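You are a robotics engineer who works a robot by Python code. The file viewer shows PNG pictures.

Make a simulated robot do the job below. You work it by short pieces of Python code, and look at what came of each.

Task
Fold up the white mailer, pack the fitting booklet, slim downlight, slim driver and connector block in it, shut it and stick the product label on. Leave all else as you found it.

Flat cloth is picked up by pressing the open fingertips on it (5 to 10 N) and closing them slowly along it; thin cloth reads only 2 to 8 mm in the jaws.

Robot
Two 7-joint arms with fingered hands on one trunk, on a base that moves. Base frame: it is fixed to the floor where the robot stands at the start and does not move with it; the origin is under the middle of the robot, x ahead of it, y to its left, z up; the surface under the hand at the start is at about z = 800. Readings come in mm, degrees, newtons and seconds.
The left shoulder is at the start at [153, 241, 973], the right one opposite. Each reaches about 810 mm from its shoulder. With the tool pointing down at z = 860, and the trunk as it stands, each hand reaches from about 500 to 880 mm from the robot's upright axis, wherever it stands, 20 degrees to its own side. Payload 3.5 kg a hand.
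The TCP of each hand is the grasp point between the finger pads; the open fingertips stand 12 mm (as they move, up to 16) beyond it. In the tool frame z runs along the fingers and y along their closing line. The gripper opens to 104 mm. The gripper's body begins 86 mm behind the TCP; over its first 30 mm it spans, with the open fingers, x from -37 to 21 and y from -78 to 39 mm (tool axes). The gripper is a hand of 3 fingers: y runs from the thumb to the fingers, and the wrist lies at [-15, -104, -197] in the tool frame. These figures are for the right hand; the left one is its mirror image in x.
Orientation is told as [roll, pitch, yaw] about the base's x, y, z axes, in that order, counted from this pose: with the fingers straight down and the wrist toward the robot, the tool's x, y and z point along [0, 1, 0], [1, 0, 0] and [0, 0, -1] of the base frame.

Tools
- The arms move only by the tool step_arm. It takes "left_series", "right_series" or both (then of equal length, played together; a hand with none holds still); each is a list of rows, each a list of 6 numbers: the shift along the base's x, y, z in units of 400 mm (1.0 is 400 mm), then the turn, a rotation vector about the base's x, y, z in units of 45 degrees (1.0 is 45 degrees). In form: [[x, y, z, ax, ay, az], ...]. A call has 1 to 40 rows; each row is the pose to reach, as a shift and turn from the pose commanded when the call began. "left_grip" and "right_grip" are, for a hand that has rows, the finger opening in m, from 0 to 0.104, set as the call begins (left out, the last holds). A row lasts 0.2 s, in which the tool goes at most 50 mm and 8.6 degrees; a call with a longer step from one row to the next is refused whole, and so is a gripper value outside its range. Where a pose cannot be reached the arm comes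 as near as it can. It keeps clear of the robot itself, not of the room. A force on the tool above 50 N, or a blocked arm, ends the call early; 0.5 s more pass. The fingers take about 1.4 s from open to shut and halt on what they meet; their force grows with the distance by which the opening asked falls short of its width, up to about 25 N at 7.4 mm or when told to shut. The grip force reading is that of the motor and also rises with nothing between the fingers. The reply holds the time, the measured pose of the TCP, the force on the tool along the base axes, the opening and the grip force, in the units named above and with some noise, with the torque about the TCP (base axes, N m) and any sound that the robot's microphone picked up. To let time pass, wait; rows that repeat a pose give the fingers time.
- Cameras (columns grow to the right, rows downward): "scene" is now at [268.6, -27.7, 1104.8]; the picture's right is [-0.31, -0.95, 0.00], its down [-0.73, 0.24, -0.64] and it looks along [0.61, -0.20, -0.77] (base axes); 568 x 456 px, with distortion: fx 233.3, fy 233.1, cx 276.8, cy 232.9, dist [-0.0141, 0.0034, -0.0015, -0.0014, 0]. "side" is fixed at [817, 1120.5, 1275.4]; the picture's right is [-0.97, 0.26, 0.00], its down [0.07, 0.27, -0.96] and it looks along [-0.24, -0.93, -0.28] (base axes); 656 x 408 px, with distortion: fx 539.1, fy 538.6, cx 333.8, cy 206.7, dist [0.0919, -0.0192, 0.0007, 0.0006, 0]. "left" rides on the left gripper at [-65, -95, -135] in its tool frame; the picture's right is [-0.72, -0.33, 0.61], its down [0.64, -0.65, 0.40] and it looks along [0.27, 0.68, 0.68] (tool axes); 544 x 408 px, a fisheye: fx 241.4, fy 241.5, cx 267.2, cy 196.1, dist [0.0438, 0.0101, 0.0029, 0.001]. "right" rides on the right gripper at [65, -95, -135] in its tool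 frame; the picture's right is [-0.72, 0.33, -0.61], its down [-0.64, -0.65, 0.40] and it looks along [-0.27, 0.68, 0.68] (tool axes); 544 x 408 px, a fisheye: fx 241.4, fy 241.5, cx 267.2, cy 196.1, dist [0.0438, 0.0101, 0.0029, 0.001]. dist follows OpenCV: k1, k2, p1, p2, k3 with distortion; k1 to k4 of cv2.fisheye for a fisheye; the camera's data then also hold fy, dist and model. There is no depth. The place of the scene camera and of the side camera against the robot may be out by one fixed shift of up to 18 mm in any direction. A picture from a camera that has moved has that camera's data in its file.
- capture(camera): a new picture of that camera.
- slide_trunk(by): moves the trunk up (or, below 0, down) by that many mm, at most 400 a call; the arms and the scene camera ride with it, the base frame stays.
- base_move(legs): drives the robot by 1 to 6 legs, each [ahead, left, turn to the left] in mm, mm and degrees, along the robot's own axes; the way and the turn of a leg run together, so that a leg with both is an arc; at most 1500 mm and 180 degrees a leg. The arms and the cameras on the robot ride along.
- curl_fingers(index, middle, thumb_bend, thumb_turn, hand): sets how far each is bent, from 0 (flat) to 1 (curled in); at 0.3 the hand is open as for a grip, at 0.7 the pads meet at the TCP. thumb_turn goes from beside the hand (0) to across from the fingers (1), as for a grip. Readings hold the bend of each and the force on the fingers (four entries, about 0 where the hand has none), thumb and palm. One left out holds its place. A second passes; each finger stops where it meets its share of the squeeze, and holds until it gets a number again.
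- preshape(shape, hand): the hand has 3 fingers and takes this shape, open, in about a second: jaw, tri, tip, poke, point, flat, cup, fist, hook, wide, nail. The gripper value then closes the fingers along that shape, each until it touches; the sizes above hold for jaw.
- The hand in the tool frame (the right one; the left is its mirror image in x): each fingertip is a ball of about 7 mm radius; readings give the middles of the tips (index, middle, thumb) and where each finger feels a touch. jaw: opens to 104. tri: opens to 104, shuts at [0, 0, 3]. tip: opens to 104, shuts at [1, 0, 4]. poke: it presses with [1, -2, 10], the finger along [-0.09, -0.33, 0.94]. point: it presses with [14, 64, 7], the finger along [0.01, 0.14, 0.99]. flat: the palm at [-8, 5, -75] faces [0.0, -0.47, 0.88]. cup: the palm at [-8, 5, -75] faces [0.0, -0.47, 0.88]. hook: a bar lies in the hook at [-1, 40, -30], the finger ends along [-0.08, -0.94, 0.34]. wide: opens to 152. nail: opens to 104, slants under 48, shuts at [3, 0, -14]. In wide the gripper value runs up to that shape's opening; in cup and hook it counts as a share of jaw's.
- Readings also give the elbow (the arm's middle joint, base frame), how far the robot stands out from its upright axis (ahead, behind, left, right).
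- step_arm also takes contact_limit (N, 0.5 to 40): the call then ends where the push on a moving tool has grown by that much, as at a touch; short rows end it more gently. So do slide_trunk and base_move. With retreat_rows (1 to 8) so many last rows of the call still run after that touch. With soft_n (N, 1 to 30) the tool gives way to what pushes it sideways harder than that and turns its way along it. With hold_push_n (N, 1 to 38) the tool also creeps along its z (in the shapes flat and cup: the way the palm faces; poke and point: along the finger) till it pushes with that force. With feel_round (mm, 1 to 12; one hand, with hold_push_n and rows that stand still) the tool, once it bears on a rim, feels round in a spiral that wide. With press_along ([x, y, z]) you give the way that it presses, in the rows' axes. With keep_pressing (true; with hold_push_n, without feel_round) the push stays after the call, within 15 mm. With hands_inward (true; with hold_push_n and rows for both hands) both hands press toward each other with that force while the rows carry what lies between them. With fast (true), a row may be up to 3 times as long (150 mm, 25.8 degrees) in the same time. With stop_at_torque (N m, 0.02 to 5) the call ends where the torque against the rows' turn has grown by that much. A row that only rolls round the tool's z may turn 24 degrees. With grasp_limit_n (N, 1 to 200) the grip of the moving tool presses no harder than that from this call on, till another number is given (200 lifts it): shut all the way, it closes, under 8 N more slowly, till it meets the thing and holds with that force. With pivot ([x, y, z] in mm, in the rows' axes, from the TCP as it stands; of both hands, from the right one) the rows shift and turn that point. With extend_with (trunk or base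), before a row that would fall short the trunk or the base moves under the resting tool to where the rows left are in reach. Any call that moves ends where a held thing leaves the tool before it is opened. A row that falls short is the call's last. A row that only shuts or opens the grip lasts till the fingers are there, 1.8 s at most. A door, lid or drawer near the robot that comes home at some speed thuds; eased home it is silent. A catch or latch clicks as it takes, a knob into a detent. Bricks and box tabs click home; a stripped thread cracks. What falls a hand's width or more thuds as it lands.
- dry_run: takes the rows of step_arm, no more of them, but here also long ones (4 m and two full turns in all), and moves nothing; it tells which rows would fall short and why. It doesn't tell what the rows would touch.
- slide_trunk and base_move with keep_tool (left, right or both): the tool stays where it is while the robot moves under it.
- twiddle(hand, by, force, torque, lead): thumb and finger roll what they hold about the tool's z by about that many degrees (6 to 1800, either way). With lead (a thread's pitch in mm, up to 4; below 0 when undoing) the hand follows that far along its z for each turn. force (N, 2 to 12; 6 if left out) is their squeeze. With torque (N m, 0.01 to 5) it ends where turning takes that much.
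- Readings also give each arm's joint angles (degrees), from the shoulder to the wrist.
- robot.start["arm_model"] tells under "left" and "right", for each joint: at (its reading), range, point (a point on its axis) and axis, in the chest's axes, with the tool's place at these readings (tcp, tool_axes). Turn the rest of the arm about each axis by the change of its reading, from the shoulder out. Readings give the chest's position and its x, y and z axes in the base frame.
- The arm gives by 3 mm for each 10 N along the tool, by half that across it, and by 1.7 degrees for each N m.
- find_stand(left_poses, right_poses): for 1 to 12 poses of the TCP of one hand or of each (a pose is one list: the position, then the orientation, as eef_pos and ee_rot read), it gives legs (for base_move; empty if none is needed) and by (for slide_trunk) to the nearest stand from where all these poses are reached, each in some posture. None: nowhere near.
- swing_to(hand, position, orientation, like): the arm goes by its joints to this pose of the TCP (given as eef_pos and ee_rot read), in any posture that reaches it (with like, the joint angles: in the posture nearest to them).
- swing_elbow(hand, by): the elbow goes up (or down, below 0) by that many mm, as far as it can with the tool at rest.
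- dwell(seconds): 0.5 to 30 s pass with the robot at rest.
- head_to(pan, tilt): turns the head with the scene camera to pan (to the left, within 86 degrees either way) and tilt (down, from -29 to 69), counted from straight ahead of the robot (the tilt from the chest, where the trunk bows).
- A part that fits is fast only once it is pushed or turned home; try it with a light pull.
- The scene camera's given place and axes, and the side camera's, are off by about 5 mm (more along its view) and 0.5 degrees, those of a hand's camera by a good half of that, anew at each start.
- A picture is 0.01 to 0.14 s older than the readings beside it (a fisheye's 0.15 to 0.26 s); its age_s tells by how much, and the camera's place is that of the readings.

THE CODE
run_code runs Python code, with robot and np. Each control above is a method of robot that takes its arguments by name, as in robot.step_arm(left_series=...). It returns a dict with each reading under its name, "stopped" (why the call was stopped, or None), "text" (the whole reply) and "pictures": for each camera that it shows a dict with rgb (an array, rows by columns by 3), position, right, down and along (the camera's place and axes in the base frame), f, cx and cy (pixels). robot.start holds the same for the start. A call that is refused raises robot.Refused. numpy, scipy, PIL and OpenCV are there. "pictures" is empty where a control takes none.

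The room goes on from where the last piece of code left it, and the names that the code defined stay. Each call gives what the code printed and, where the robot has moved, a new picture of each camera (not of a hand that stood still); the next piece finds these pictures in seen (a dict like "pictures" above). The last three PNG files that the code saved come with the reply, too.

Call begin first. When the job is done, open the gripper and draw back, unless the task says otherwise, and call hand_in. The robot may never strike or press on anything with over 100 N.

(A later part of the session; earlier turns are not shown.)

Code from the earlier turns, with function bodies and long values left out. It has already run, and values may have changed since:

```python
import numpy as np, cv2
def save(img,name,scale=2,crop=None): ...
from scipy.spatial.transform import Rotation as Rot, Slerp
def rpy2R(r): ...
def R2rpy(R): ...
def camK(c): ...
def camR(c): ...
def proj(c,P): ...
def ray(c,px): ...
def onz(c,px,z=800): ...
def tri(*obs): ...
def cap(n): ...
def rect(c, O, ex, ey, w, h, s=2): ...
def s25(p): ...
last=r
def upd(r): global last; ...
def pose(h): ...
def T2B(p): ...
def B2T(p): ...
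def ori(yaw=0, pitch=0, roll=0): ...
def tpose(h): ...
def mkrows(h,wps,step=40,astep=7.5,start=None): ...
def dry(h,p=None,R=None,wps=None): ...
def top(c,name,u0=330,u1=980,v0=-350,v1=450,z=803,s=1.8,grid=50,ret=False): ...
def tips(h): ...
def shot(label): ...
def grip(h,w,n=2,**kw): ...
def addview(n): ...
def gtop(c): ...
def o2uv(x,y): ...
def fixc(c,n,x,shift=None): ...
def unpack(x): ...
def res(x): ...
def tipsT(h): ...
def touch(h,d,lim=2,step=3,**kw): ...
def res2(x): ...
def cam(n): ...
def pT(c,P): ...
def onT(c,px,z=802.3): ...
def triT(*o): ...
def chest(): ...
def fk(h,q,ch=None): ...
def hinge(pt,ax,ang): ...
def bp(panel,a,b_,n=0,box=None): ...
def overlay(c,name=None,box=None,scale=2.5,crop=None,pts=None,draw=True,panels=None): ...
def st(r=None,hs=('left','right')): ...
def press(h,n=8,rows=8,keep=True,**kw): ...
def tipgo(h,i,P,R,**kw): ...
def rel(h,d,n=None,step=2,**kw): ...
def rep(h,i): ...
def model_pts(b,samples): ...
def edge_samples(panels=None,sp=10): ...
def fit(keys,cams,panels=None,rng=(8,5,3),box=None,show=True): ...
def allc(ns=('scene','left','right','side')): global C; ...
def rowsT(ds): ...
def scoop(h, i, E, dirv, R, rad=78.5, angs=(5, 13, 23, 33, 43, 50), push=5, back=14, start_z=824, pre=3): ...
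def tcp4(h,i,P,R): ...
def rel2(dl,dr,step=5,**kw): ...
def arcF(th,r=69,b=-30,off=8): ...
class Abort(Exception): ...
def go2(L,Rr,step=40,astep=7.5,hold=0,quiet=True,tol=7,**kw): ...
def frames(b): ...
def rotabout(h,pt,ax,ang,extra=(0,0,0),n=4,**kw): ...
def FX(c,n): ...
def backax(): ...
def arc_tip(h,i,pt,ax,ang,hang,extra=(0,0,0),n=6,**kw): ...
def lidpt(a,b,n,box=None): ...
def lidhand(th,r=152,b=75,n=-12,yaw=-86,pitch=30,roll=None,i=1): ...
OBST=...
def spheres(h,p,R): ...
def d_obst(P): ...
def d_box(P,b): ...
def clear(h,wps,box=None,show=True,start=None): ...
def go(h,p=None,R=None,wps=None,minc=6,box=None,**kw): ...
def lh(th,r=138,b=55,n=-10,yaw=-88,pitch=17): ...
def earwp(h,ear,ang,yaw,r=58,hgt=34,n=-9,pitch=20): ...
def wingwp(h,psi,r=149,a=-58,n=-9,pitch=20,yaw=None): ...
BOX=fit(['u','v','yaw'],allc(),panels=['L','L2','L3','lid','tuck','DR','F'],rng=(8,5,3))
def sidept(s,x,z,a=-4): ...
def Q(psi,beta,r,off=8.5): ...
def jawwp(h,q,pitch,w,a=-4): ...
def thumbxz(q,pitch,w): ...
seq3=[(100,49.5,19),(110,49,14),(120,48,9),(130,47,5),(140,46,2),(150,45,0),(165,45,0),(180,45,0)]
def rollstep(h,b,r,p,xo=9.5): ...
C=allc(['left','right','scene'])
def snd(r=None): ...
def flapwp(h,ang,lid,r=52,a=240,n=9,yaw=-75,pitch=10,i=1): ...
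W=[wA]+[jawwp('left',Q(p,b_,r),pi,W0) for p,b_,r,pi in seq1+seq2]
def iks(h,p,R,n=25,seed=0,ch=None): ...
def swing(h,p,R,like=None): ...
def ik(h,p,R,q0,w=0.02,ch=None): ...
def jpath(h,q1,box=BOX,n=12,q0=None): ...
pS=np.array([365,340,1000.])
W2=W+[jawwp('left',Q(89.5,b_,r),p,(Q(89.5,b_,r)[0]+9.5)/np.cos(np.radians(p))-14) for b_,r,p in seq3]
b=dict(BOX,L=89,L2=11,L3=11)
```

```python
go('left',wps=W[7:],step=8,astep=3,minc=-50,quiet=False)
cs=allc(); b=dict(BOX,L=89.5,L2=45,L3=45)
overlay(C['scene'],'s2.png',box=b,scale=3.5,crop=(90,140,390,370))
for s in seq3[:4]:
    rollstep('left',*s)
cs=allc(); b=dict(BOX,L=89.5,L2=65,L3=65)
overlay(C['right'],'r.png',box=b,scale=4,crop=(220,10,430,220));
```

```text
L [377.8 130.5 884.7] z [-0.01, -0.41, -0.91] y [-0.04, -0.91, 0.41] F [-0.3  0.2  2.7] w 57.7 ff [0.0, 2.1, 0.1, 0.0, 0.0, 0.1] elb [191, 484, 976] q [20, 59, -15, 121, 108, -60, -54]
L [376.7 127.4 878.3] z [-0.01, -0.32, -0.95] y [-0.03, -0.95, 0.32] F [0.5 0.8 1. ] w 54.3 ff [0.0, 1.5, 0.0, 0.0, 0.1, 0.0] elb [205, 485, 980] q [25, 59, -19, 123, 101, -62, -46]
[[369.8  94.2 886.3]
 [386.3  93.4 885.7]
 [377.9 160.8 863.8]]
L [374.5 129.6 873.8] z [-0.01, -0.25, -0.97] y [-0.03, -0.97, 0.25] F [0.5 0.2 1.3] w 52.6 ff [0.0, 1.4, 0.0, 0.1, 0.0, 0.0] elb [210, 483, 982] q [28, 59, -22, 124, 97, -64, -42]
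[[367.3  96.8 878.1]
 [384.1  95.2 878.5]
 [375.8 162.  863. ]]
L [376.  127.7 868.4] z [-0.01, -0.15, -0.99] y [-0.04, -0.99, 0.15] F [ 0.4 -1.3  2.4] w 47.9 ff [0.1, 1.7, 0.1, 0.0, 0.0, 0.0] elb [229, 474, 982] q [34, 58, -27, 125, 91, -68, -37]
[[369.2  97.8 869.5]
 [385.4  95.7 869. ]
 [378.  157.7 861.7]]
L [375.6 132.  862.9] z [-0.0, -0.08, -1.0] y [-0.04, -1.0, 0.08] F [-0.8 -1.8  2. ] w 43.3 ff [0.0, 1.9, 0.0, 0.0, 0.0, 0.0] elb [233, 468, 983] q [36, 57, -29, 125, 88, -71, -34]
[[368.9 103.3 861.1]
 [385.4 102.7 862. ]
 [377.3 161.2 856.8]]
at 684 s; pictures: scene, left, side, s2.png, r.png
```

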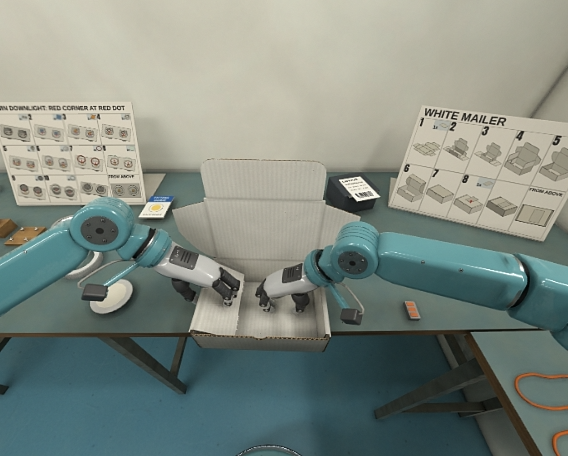

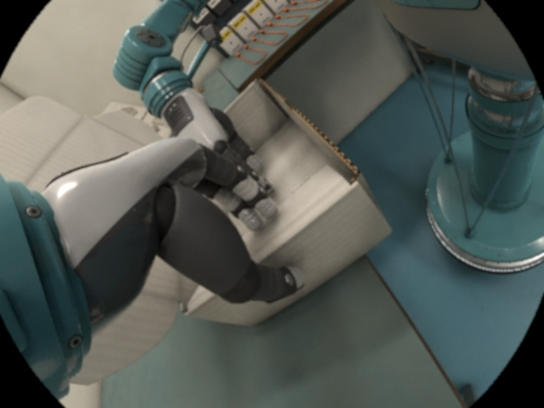

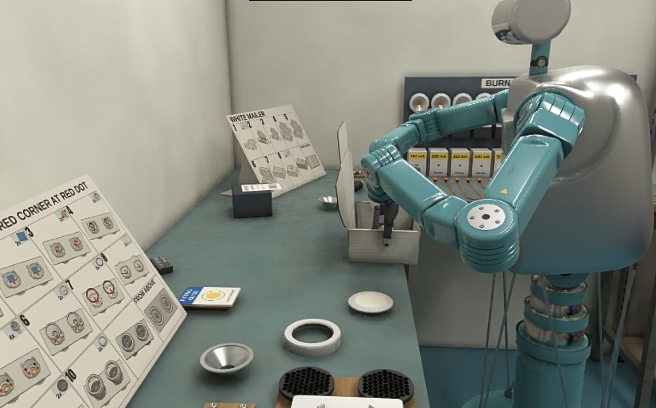

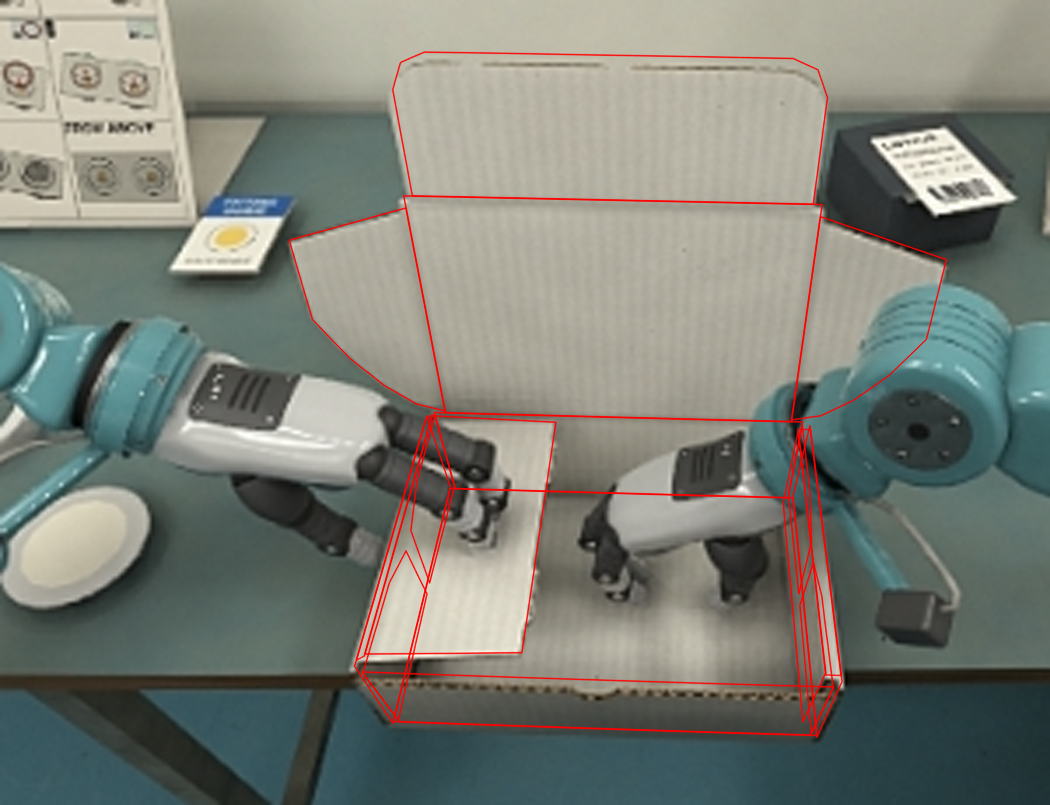

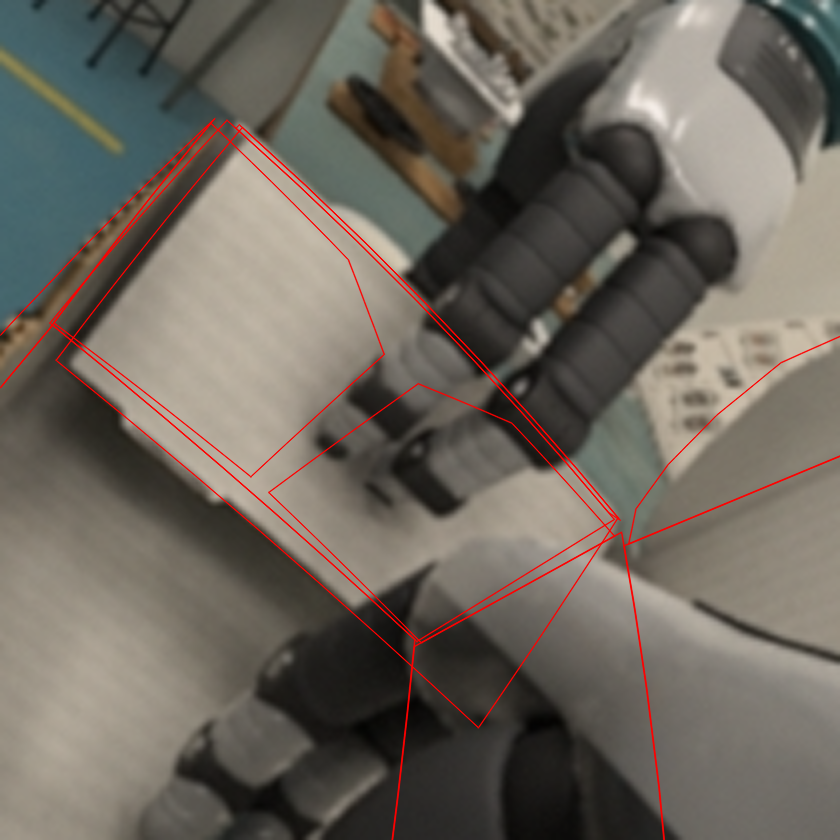

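```python
for s in [(140,47,2),(150,48,0),(160,49,0)]:
    rollstep('left',*s,xo=9.0)
r=rel('left',[0,2,1],n=2); r=grip('left',20,3); st(r,('left',))
r=rel('left',[0,2,1],n=2); r=grip('left',12,4); st(r,('left',)); print(np.round(tipsT('left'),1).tolist())
for i in range(5):
    r=rel('left',[0,0.7,1.5],n=3,left_grip=0.003); st(r,('left',)); print(np.round(tipsT('left'),1).tolist())
    if r['left_ft_force'][2]<-6 or r['left_grip_width']<11 or snd(r): break
cs=allc(['right']); b=dict(BOX,L=89.5,L2=90,L3=90)
overlay(C['right'],'r.png',box=b,scale=4,crop=(220,10,430,220),draw=False);
```

```text
L [376.4 132.7 855.8] z [-0.0, -0.04, -1.0] y [-0.03, -1.0, 0.04] F [0.7 2.4 2.8] w 36.5 ff [0.9, 1.1, 0.1, 0.0, 3.2, 0.0] elb [239, 466, 983] q [37, 56, -31, 125, 85, -73, -32]
[[369.7 109.6 852.9]
 [386.4 106.8 854. ]
 [377.3 158.8 851.7]]
L [375.7 134.7 851.1] z [0.0, 0.01, -1.0] y [-0.04, -1.0, -0.01] F [-1.  2.  1.] w 31.7 ff [1.4, 0.7, 0.0, 0.0, 3.6, 0.1] elb [243, 462, 979] q [39, 55, -33, 125, 83, -75, -31]
[[368.8 114.3 847.2]
 [385.2 112.5 847.8]
 [376.5 158.1 848.7]]
L [376.9 139.  843.2] z [-0.0, 0.0, -1.0] y [-0.04, -1.0, -0.0] F [-0.1  3.2  0.4] w 26.3 ff [2.3, 0.3, 0.0, 0.0, 6.9, 0.0] elb [240, 465, 978] q [38, 56, -33, 124, 83, -74, -33]
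[[371.4 121.4 839.9]
 [387.4 119.4 841. ]
 [377.9 157.1 841.1]]
L [377.4 140.4 844.5] z [-0.01, 0.0, -1.0] y [-0.04, -1.0, -0.0] F [-0.4  2.1  1.9] w 21.2 ff [2.8, 0.9, 0.0, 0.0, 6.2, 0.1] elb [236, 463, 979] q [37, 56, -32, 124, 84, -74, -33]
L [376.9 143.5 843.1] z [-0.01, 0.0, -1.0] y [-0.04, -1.0, 0.0] F [-0.9  0.  -1.2] w 19.1 ff [12.4, 6.4, 0.0, 0.0, 20.1, 0.1] elb [237, 468, 983] q [37, 56, -32, 124, 84, -74, -33]
[[370.0, 127.9, 840.3], [386.9, 126.2, 839.2], [377.7, 157.1, 841.6]]
L [377.4 143.2 844.7] z [-0.01, 0.0, -1.0] y [-0.04, -1.0, 0.0] F [-0.8  0.8 -6.2] w 18.4 ff [11.2, 5.6, 0.0, 0.0, 18.8, 0.1] elb [236, 466, 982] q [37, 56, -32, 124, 84, -74, -33]
[[371.2, 127.7, 841.7], [387.4, 126.0, 840.8], [377.6, 157.1, 842.7]]
at 697 s; pictures: scene, left, side, r.png
```

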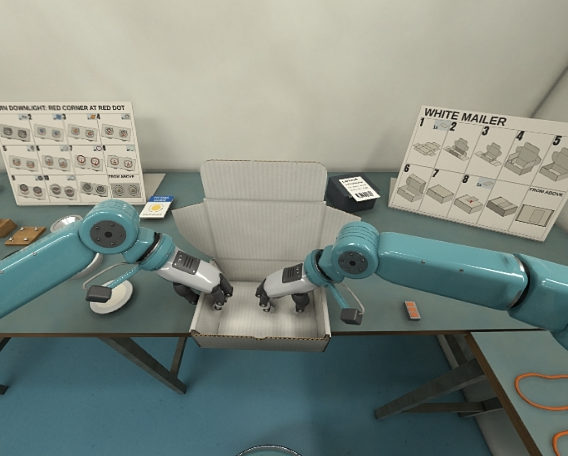

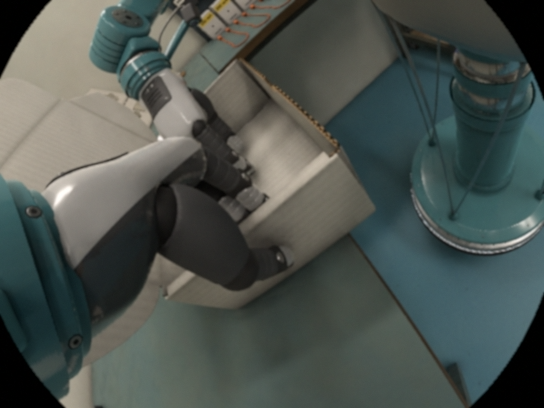

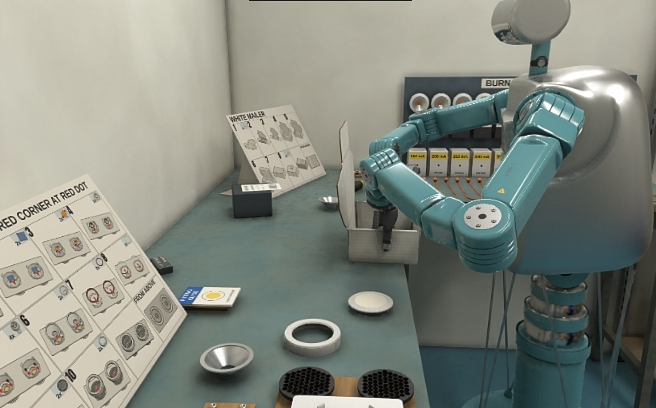

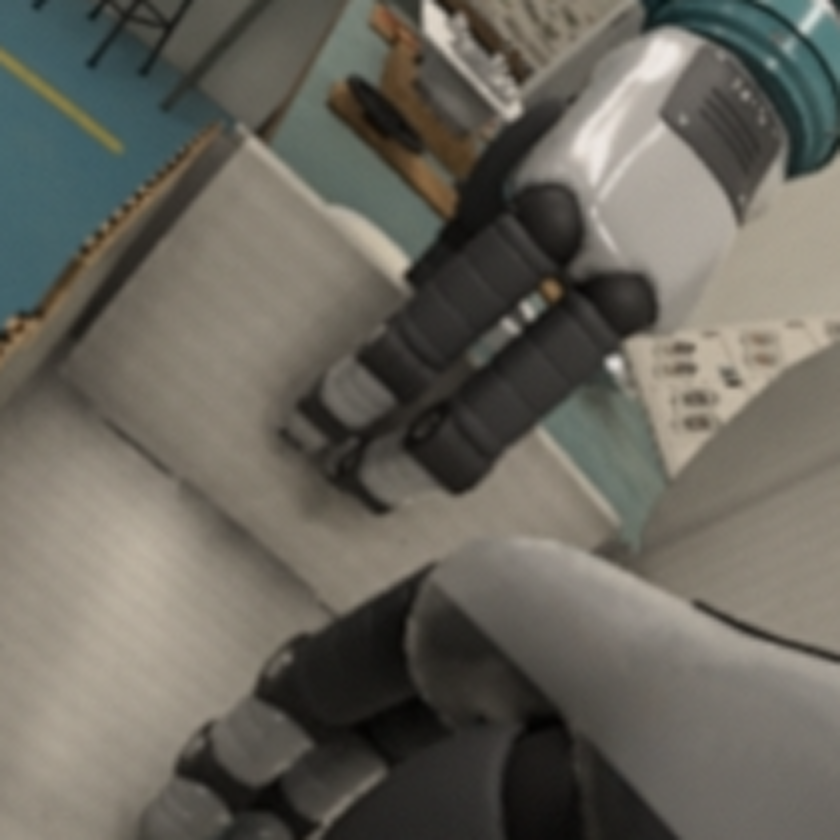

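```python
for i in range(6):
    r=grip('left',0,6); st(r,('left',)); print(np.round(tipsT('left'),1).tolist())
    if r['left_grip_width']<10.5 or snd(r): break
    F=B2T(r['left_ft_force'])
    d=[0,float(np.clip(F[1]*0.3,-1,1)),1.0 if F[2]>-3 else 0.0]
    r=rel('left',d,n=2); 
    if snd(r): print(snd(r)); break
```

```text
L [378.6 142.8 844.6] z [-0.01, 0.0, -1.0] y [-0.04, -1.0, -0.0] F [-0.2  2.9 -4.9] w 16.1 ff [9.8, 4.0, 0.0, 0.0, 18.0, 0.1] elb [236, 466, 982] q [37, 56, -32, 124, 84, -74, -33]
[[372.9, 129.7, 842.2], [388.8, 128.5, 842.0], [379.6, 154.2, 842.0]]
L [376.9 146.8 844.7] z [-0.01, 0.0, -1.0] y [-0.04, -1.0, -0.0] F [ 0.   4.2 -3.8] w 11.2 ff [9.7, 5.1, 0.0, 0.0, 19.4, 0.0] elb [236, 468, 983] q [37, 57, -32, 124, 84, -74, -33]
[[370.0, 138.6, 841.7], [386.6, 135.8, 842.9], [377.0, 155.5, 844.4]]
L [376.8 146.7 844.5] z [-0.01, 0.0, -1.0] y [-0.04, -1.0, -0.0] F [ 0.7  3.6 -4.9] w 10.1 ff [10.4, 5.1, 0.1, 0.0, 19.3, 0.0] elb [236, 471, 984] q [37, 57, -32, 124, 84, -74, -34]
[[369.9, 138.6, 841.5], [386.5, 135.8, 842.7], [377.1, 155.8, 842.9]]
at 705 s; pictures: scene, left, side
```

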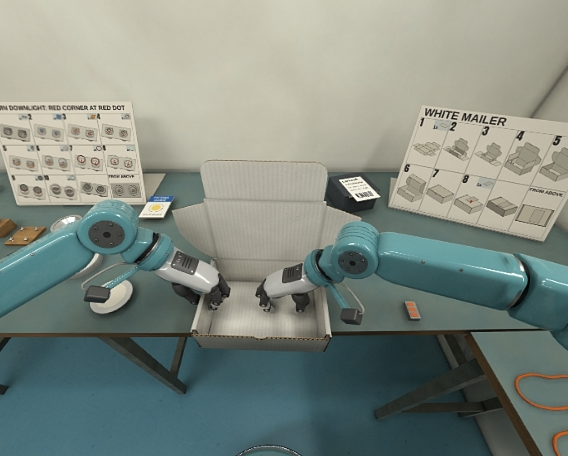

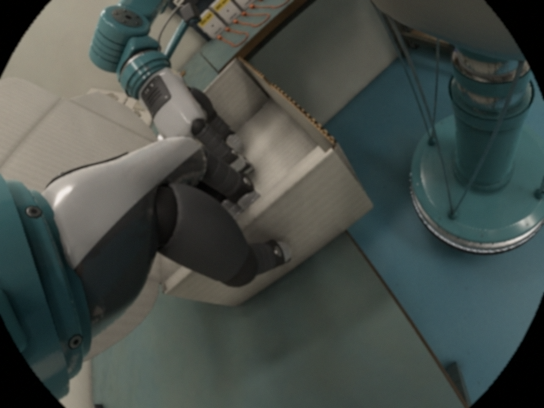

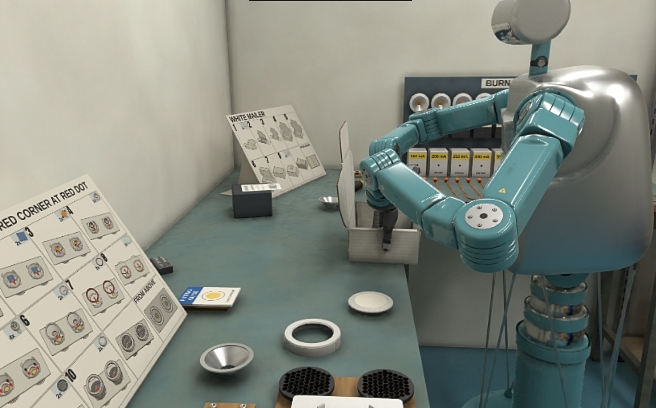

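```python
r=grip('left',0,6); st(r,('left',))
for i in range(5):
    r=rel('left',[0,0,-1.5],n=3); st(r,('left',))
    if r['left_ft_force'][2]>3 or snd(r): break
cs=allc(['right']); overlay(C['right'],'r0.png',scale=4,crop=(220,10,430,220),draw=False)
for w in (10,14,20,28):
    r=grip('left',w,4); st(r,('left',))
    if w>=14 and r['left_finger forces'][0]+r['left_finger forces'][1]>1.5: break
cs=allc(['right']); overlay(C['right'],'r.png',scale=4,crop=(220,10,430,220),draw=False);
```

```text
L [376.8 146.9 844.6] z [-0.01, 0.0, -1.0] y [-0.04, -1.0, -0.0] F [ 1.2  4.5 -4.5] w 9.3 ff [10.8, 5.2, 0.0, 0.0, 20.4, 0.1] elb [236, 471, 984] q [37, 57, -32, 124, 84, -74, -34]
L [376.8 146.9 844.4] z [-0.01, 0.0, -1.0] y [-0.04, -1.0, -0.0] F [ 0.1  4.8 -2.1] w 9.3 ff [11.1, 5.3, 0.0, 0.0, 20.8, 0.1] elb [233, 466, 984] q [37, 57, -32, 124, 84, -74, -34]
L [376.8 147.  844.2] z [-0.0, 0.0, -1.0] y [-0.04, -1.0, 0.0] F [ 0.5  4.6 -0.5] w 9.3 ff [11.3, 5.4, 0.0, 0.0, 21.1, 0.0] elb [233, 466, 984] q [37, 57, -32, 124, 84, -74, -34]
L [377.9 146.1 845. ] z [-0.0, 0.0, -1.0] y [-0.04, -1.0, 0.0] F [0.1 4.9 1.6] w 9.3 ff [11.3, 5.4, 0.0, 0.1, 21.7, 0.1] elb [234, 471, 982] q [37, 57, -32, 124, 84, -74, -34]
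L [377.9 146.1 844.8] z [0.0, 0.0, -1.0] y [-0.04, -1.0, 0.0] F [-0.3  5.9  4.9] w 9.3 ff [11.3, 5.5, 0.0, 0.1, 22.3, 0.1] elb [234, 471, 982] q [37, 57, -32, 124, 84, -73, -34]
  > heard: click, click
L [378.2 146.5 845.1] z [0.0, 0.0, -1.0] y [-0.04, -1.0, 0.0] F [-0.4  1.2 -0.2] w 11.4 ff [4.0, 0.7, 0.0, 0.0, 5.9, 0.0] elb [236, 469, 986] q [37, 57, -32, 124, 84, -73, -34]
L [378.3 146.2 845.2] z [0.0, 0.0, -1.0] y [-0.04, -1.0, 0.0] F [-0.   0.7  0.5] w 12.8 ff [0.1, 0.0, 0.0, 0.0, 1.1, 0.0] elb [236, 469, 986] q [37, 57, -32, 124, 84, -73, -34]
L [378.2 146.  845.3] z [0.0, 0.0, -1.0] y [-0.04, -1.0, 0.0] F [0.5 0.6 1. ] w 19.3 ff [0.0, 0.1, 0.1, 0.0, 0.0, 0.0] elb [236, 469, 986] q [37, 57, -32, 124, 84, -74, -34]
L [378.3 146.2 845.2] z [0.0, 0.0, -1.0] y [-0.04, -1.0, 0.0] F [0.  0.2 0. ] w 28.6 ff [0.0, 0.1, 0.0, 0.1, 0.1, 0.0] elb [236, 469, 986] q [37, 57, -32, 124, 84, -74, -34]
at 715 s; pictures: scene, left, side, r0.png, r.png
```

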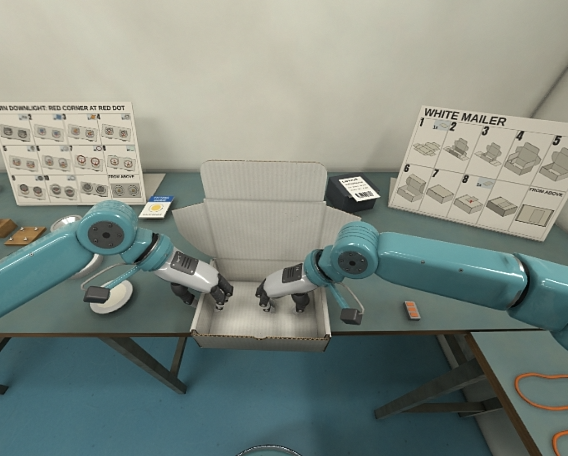

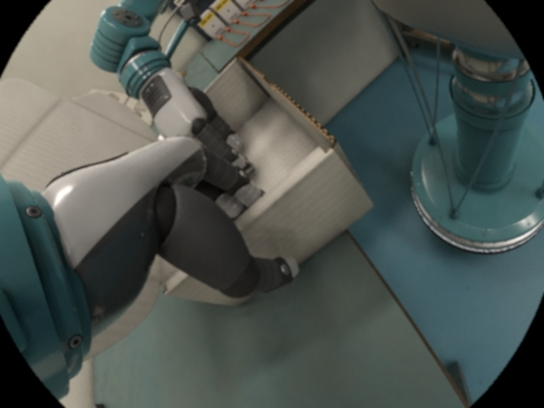

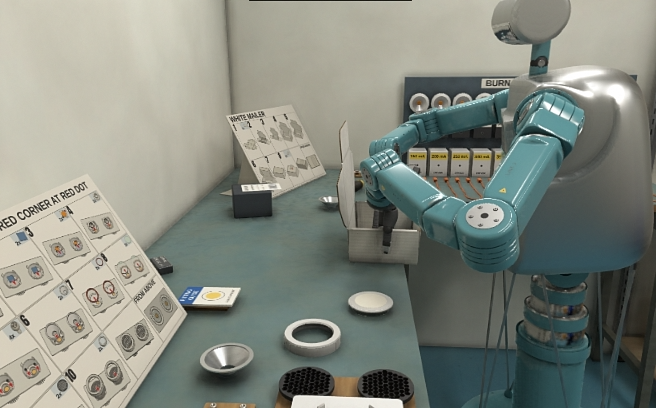

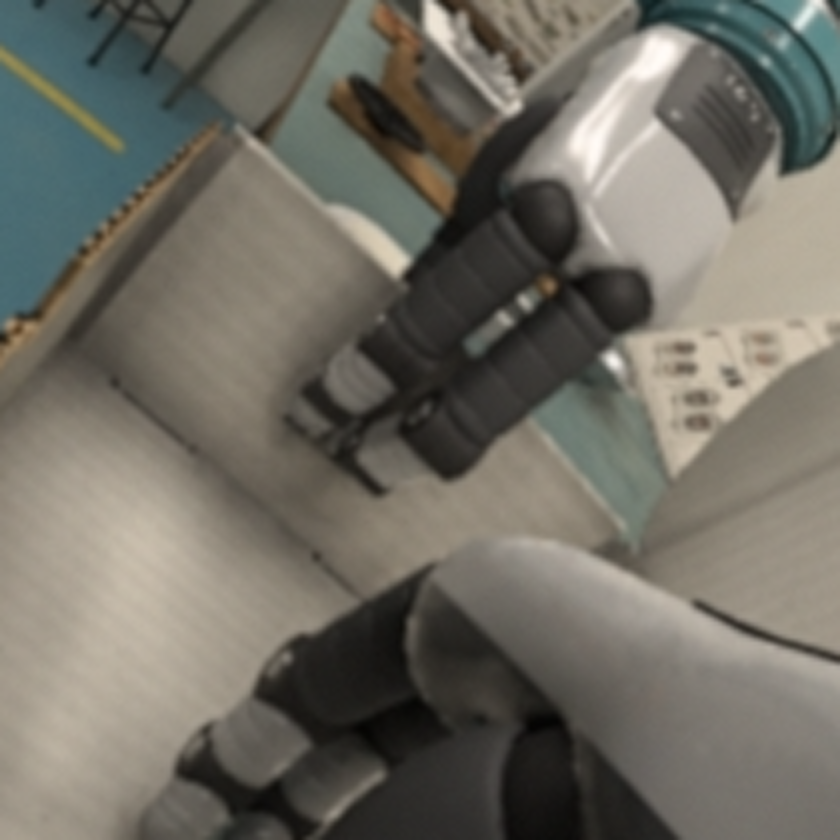

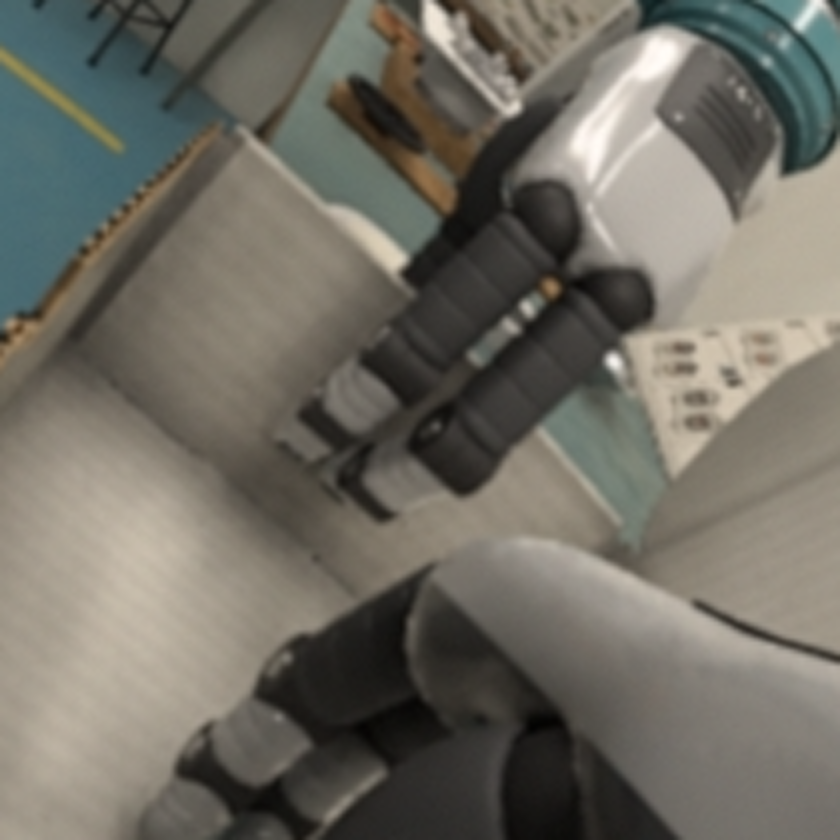

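```python
BOX.update(L=89.5,L2=90,L3=90,F=88.5,B=88.5,lid=-8.5)
p,R=tpose('right'); rel('right',[0,0,12],n=4)
go('right',p+[0,0,90],R,step=20,minc=-50,grip=30)
P=bp('base',-4,-114,0); Rr=ori(BOX['yaw']+90,0)
go('right',[P[0],P[1],905],Rr,step=20,box=BOX)
go('right',[P[0],P[1],846],Rr,step=15,box=BOX,quiet=False)
```

```text
R [370.9 -79.9 846.1] z [-0.01, 0.0, -1.0] y [0.04, 1.0, 0.0] F [ 0.3  0.2 -0.3] w 29.6 ff [0.0, 0.1, 0.0, 0.0, 0.0, 0.0] elb [212, -406, 1061] q [85, 32, -86, 103, 97, -57, -36]
at 720 s; pictures: scene, right, side
```

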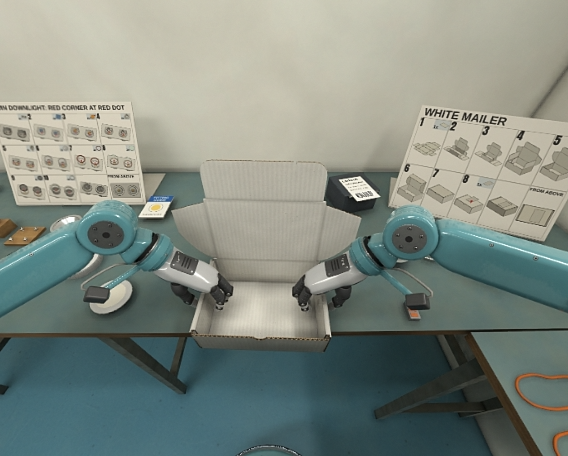

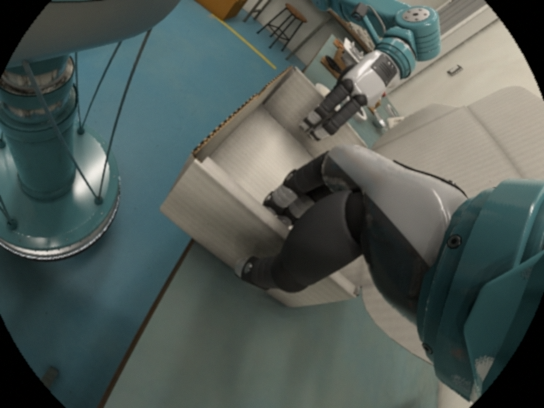

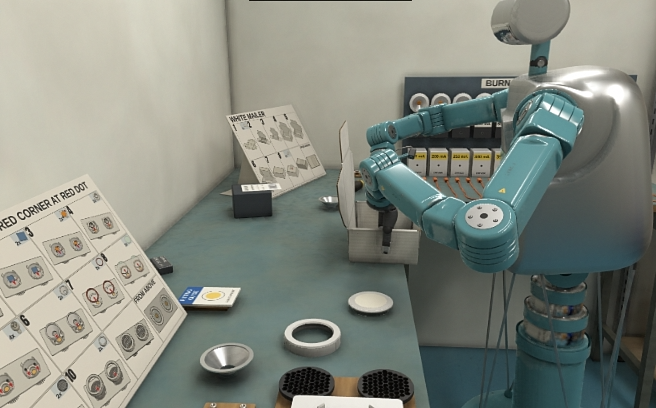

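```python
r=upd(robot.step_arm(left_series=[[0]*6]*4,right_series=[[0]*6]*4,left_grip=0.009,right_grip=0.009)); st(r)
pl,Rl=tpose('left'); pr,Rr=tpose('right'); c=(pl+pr)/2
M=Rot.from_euler('z',1.8,degrees=True).as_matrix(); d=np.array([62,-20,0.5])
go2([(c+M@(pl-c)+d,M@Rl)],[(c+M@(pr-c)+d,M@Rr)],step=8,quiet=False)
r=upd(robot.step_arm(left_series=[[0]*6]*4,right_series=[[0]*6]*4,left_grip=0.034,right_grip=0.034)); st(r)
pl,Rl=tpose('left'); pr,Rr=tpose('right')
go2([(pl+[0,0,70],Rl),(pl+[-60,110,130],ori(-70,10))],[(pr+[0,0,70],Rr),(pr+[-60,-110,130],ori(70,10))],step=25,quiet=False)
BOX.update(u=440,v=12,yaw=-0.3)
cs=allc(); b=fit(['u','v','yaw'],cs,rng=(6,4,3),panels=['base','F','L','R','DL','DR'])
overlay(C['scene'],'s.png',box=b,scale=3.5,crop=(110,130,410,360))
overlay(C['left'],'l.png',box=b,scale=2);overlay(C['right'],'r.png',box=b,scale=2);
```

```text
L [379.1 146.7 844.3] z [0.0, 0.0, -1.0] y [-0.04, -1.0, 0.0] F [-0.1  1.2 -0.3] w 10.5 ff [1.1, 0.1, 0.1, 0.0, 2.9, 0.0] elb [234, 469, 981] q [37, 57, -32, 124, 85, -74, -34]
R [370.7 -80.3 846.2] z [-0.01, 0.0, -1.0] y [0.04, 1.0, 0.0] F [ 0.6 -1.7  0.3] w 9.4 ff [0.1, 0.0, 0.0, 0.0, 1.8, 0.0] elb [213, -406, 1059] q [85, 32, -87, 103, 97, -57, -36]
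STOPPED: stopped in row 9 (left hand): the held thing left the tool; the commanded pose is now the measured one
L [435.8 125.9 842.6] z [-0.0, -0.0, -1.0] y [-0.01, -1.0, 0.0] F [-0.6  2.2  1. ] w 8.2 ff [0.0, 0.0, 0.0, 0.1, 2.2, 0.0] elb [268, 430, 967] q [45, 48, -35, 111, 82, -77, -36]
R [435.1 -98.5 846.7] z [-0.01, -0.0, -1.0] y [0.01, 1.0, -0.0] F [ 0.4 -1.5  0.4] w 8.3 ff [0.1, 0.0, 0.1, 0.0, 2.6, 0.0] elb [232, -379, 1061] q [86, 26, -84, 83, 105, -63, -52]
Traceback (most recent call last):
  File "code112", line 4, in <module>
    go2([(c+M@(pl-c)+d,M@Rl)],[(c+M@(pr-c)+d,M@Rr)],step=8,quiet=False)
    ~~~^^^^^^^^^^^^^^^^^^^^^^^^^^^^^^^^^^^^^^^^^^^^^^^^^^^^^^^^^^^^^^^^
  File "code30", line 32, in go2
    if not soft and (max(err)>tol or r['stopped']): raise Abort('off target by %s'%np.round(err,1))
                                                    ^^^^^^^^^^^^^^^^^^^^^^^^^^^^^^^^^^^^^^^^^^^^^^^
Abort: off target by [2.9 2.2]
at 725 s; pictures: scene, right, left, side
```

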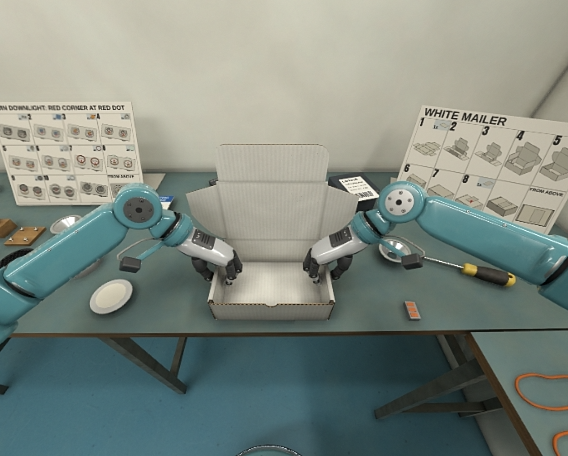

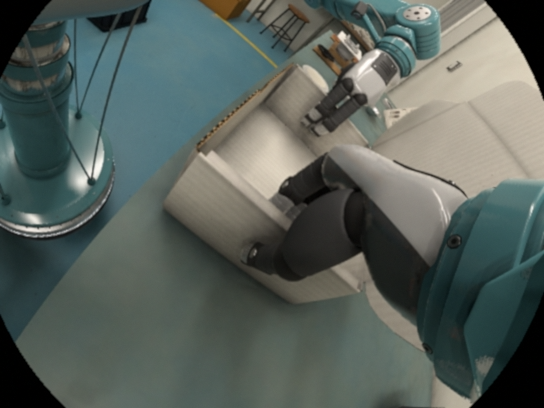

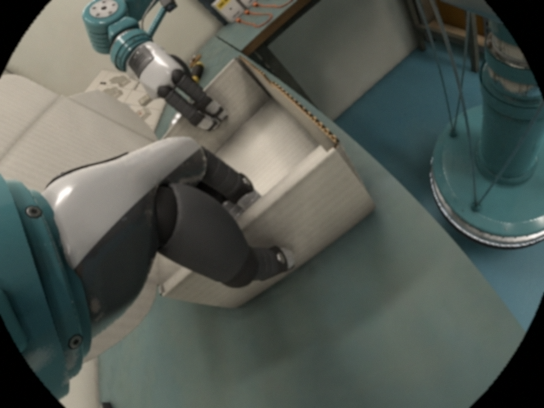

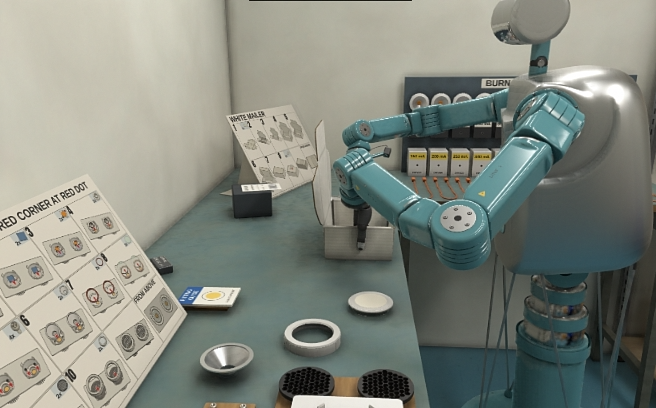

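```python
r=upd(robot.step_arm(left_series=[[0]*6]*4,right_series=[[0]*6]*4,left_grip=0.034,right_grip=0.034))
pl,Rl=tpose('left'); pr,Rr=tpose('right')
go2([(pl+[0,0,70],Rl),(pl+[-60,110,130],ori(-70,10))],[(pr+[0,0,70],Rr),(pr+[-60,-110,130],ori(70,10))],step=25,quiet=False)
BOX.update(u=439,v=12.5,yaw=-0.3)
cs=allc(); b=fit(['u','v','yaw'],cs,rng=(6,4,3),panels=['base','F','L','R','DL','DR'])
overlay(C['scene'],'s.png',box=b,scale=3.5,crop=(110,130,410,360))
overlay(C['left'],'l.png',box=b,scale=2);overlay(C['right'],'r.png',box=b,scale=2);
```

```text
L [375.2 236.1 971.3] z [0.06, -0.16, -0.98] y [0.34, -0.93, 0.17] F [-0.9  0.3  0.7] w 31.9 ff [0.1, 0.0, 0.0, 0.1, 0.0, 0.1] elb [149, 527, 1023] q [-2, 67, 31, 134, 102, -74, -22]
R [ 377.1 -207.3  977.5] z [0.05, 0.16, -0.99] y [0.34, 0.93, 0.17] F [ 0.2 -0.2 -0.3] w 33.2 ff [0.0, 0.0, 0.1, 0.0, 0.0, 0.0] elb [112, -495, 1109] q [91, 58, -73, 110, 114, -60, -36]
{'u': 437.5, 'v': 16.0, 'yaw': -0.7} n [63, 8, 22, 37] med 0.51
at 729 s; pictures: scene, right, left, side, s.png, l.png, r.png
```

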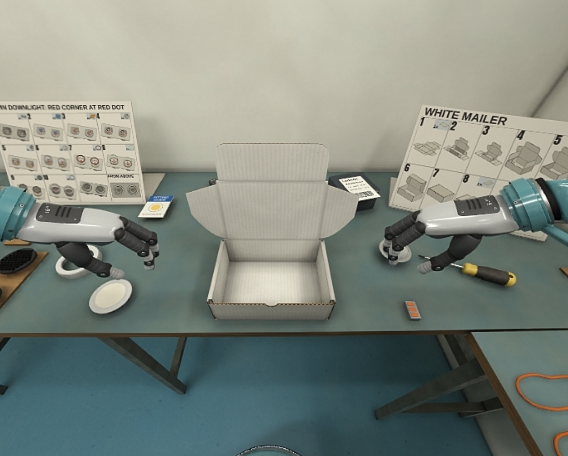

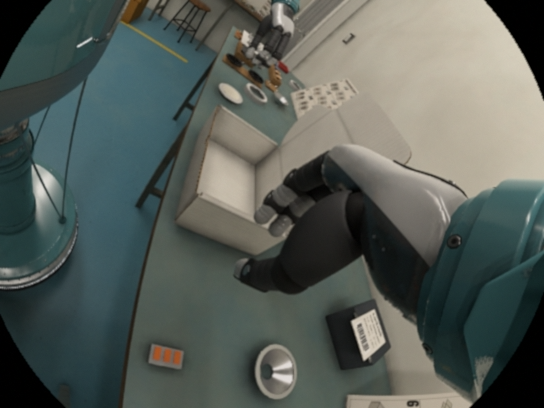

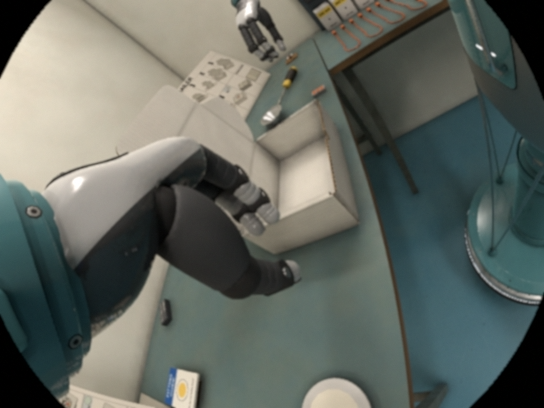

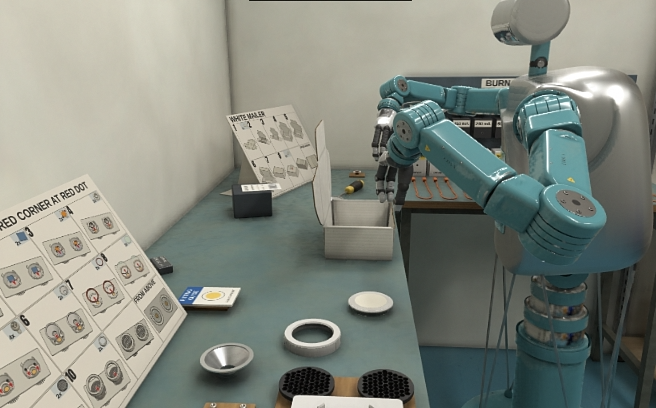

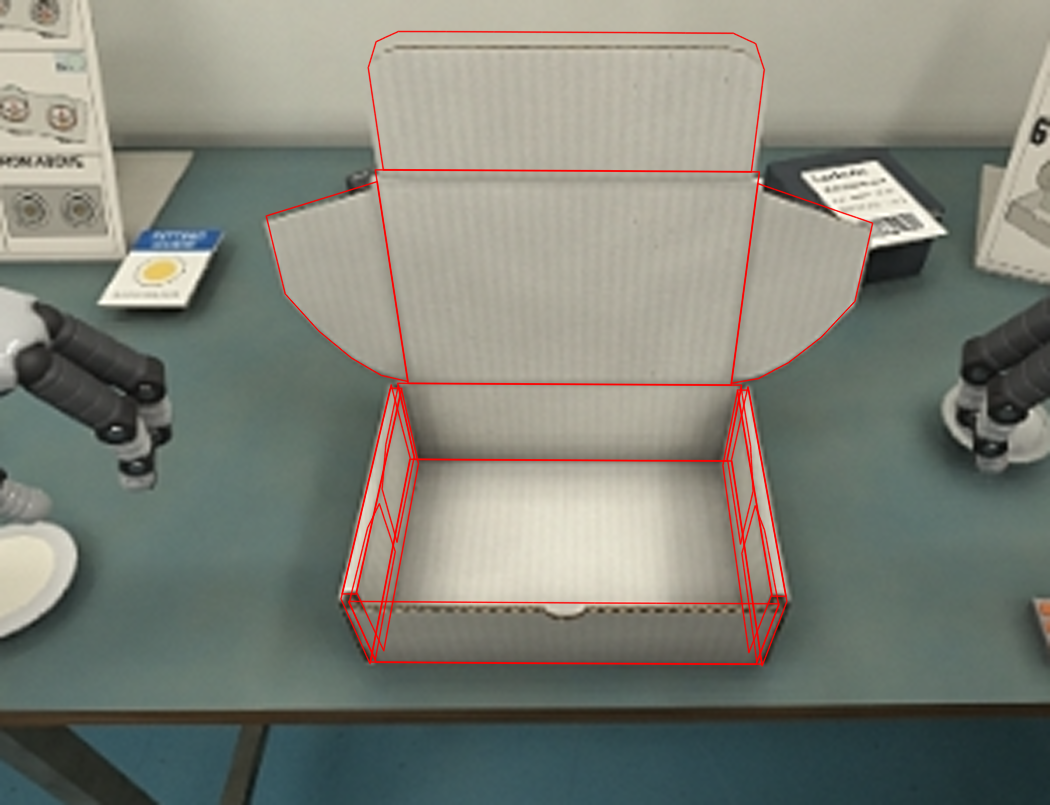

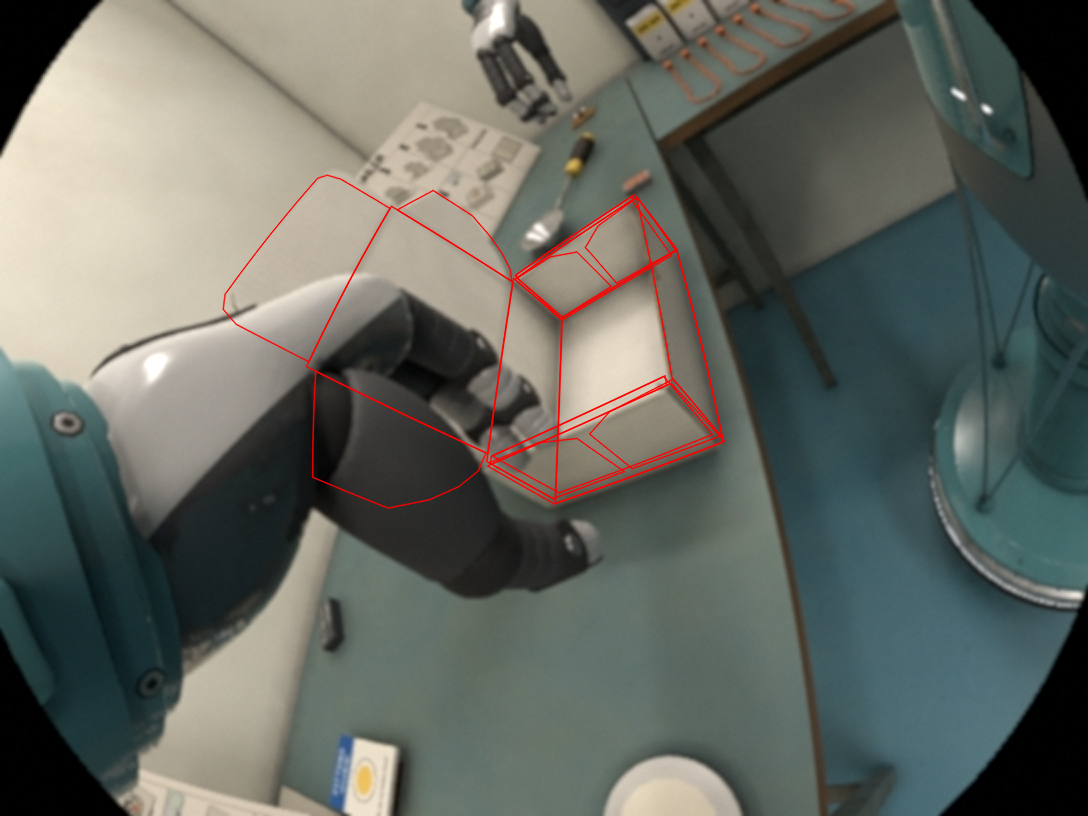

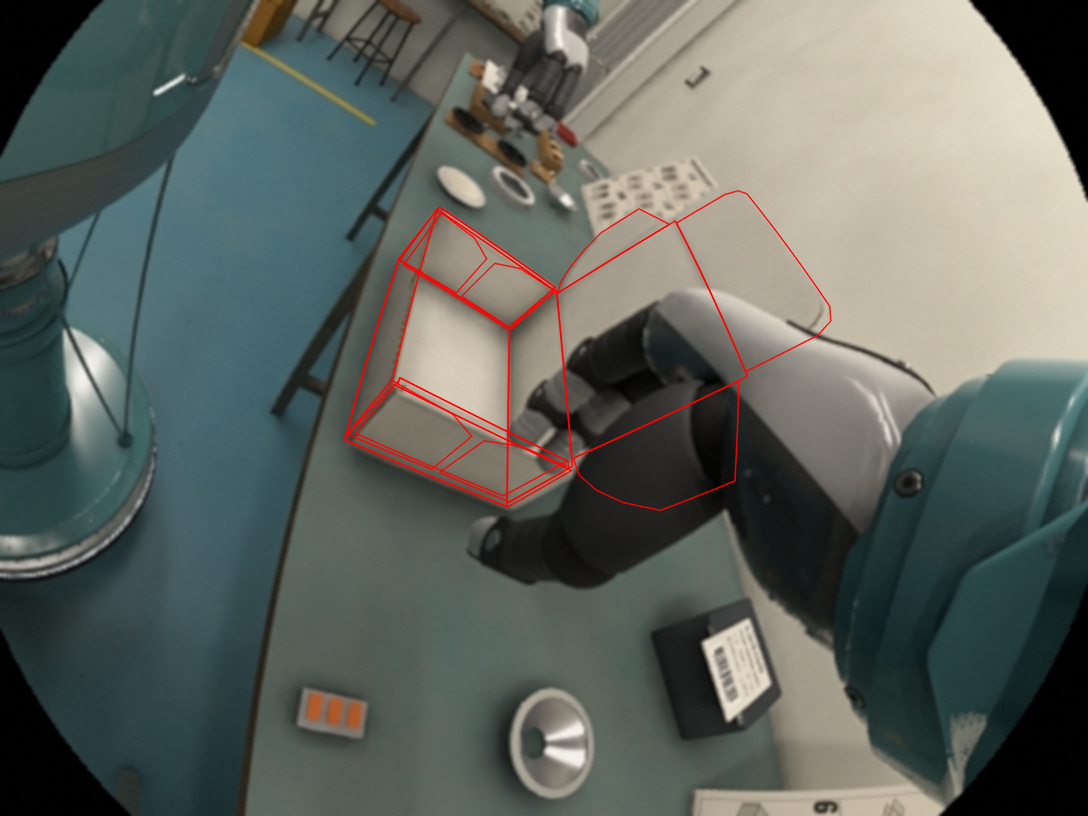

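```python
BOX.update(u=438.5,v=14,yaw=-0.5,tuck=5)
c=C['scene']
for px in [(183,392),(378,415),(378,405),(500,400)]: print(px,np.round(onT(c,px,0)))
print(last['robot x, y, heading'],B2T([*last['robot x, y, heading'][:2],0]),last['stands out'],chest())
for h in('left','right'): print(np.round(fk(h,last[h+'_joint angles'])[2][1]))
print(OBST)
top(C['scene'],'t.png',330,980,150,700,z=812,s=1.8)
top(C['left'],'t2.png',600,960,150,520,z=812,s=2.5)
save(C['side'],'sd.png',scale=4,crop=(130,230,330,380))
```

```text
(183, 392) [[374. 436.   0.]]
(378, 415) [[ 281. -440.    0.]]
(378, 405) [[ 317. -451.    0.]]
(500, 400) [[  327. -1016.     0.]]
[-35.2, 50.2, -30.2] [-48.9  37.    0. ] [521.0, 240.0, 598.0, 552.0] (array([  19.4,   20.2, 1134.7]), array([[ 1. ,  0.2,  0.2],
       [-0.2,  1. , -0. ],
       [-0.2, -0. ,  1. ]]))
[  89.  251. 1131.]
[ -12. -219. 1131.]
{'ring': ('c', 505, 505, 52, 828), 'down': ('c', 412, 370, 45, 818), 'refl': ('c', 533, -303, 42, 830), 'refl2': ('c', 635, 612, 42, 830), 'conn': ('c', 378, -285, 24, 815), 'book': ('c', 725, 383, 68, 822), 'driver': ('c', 878, 205, 40, 822), 'disp': ('b', 765, -243, 15.5, 70, 64, 882), 'screw': ('b', 490, -470, 22, 20, 110, 830), 'grille': ('b', 450, 660, 0, 110, 55, 830)}
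at 729 s; pictures: t.png, t2.png, sd.png
```

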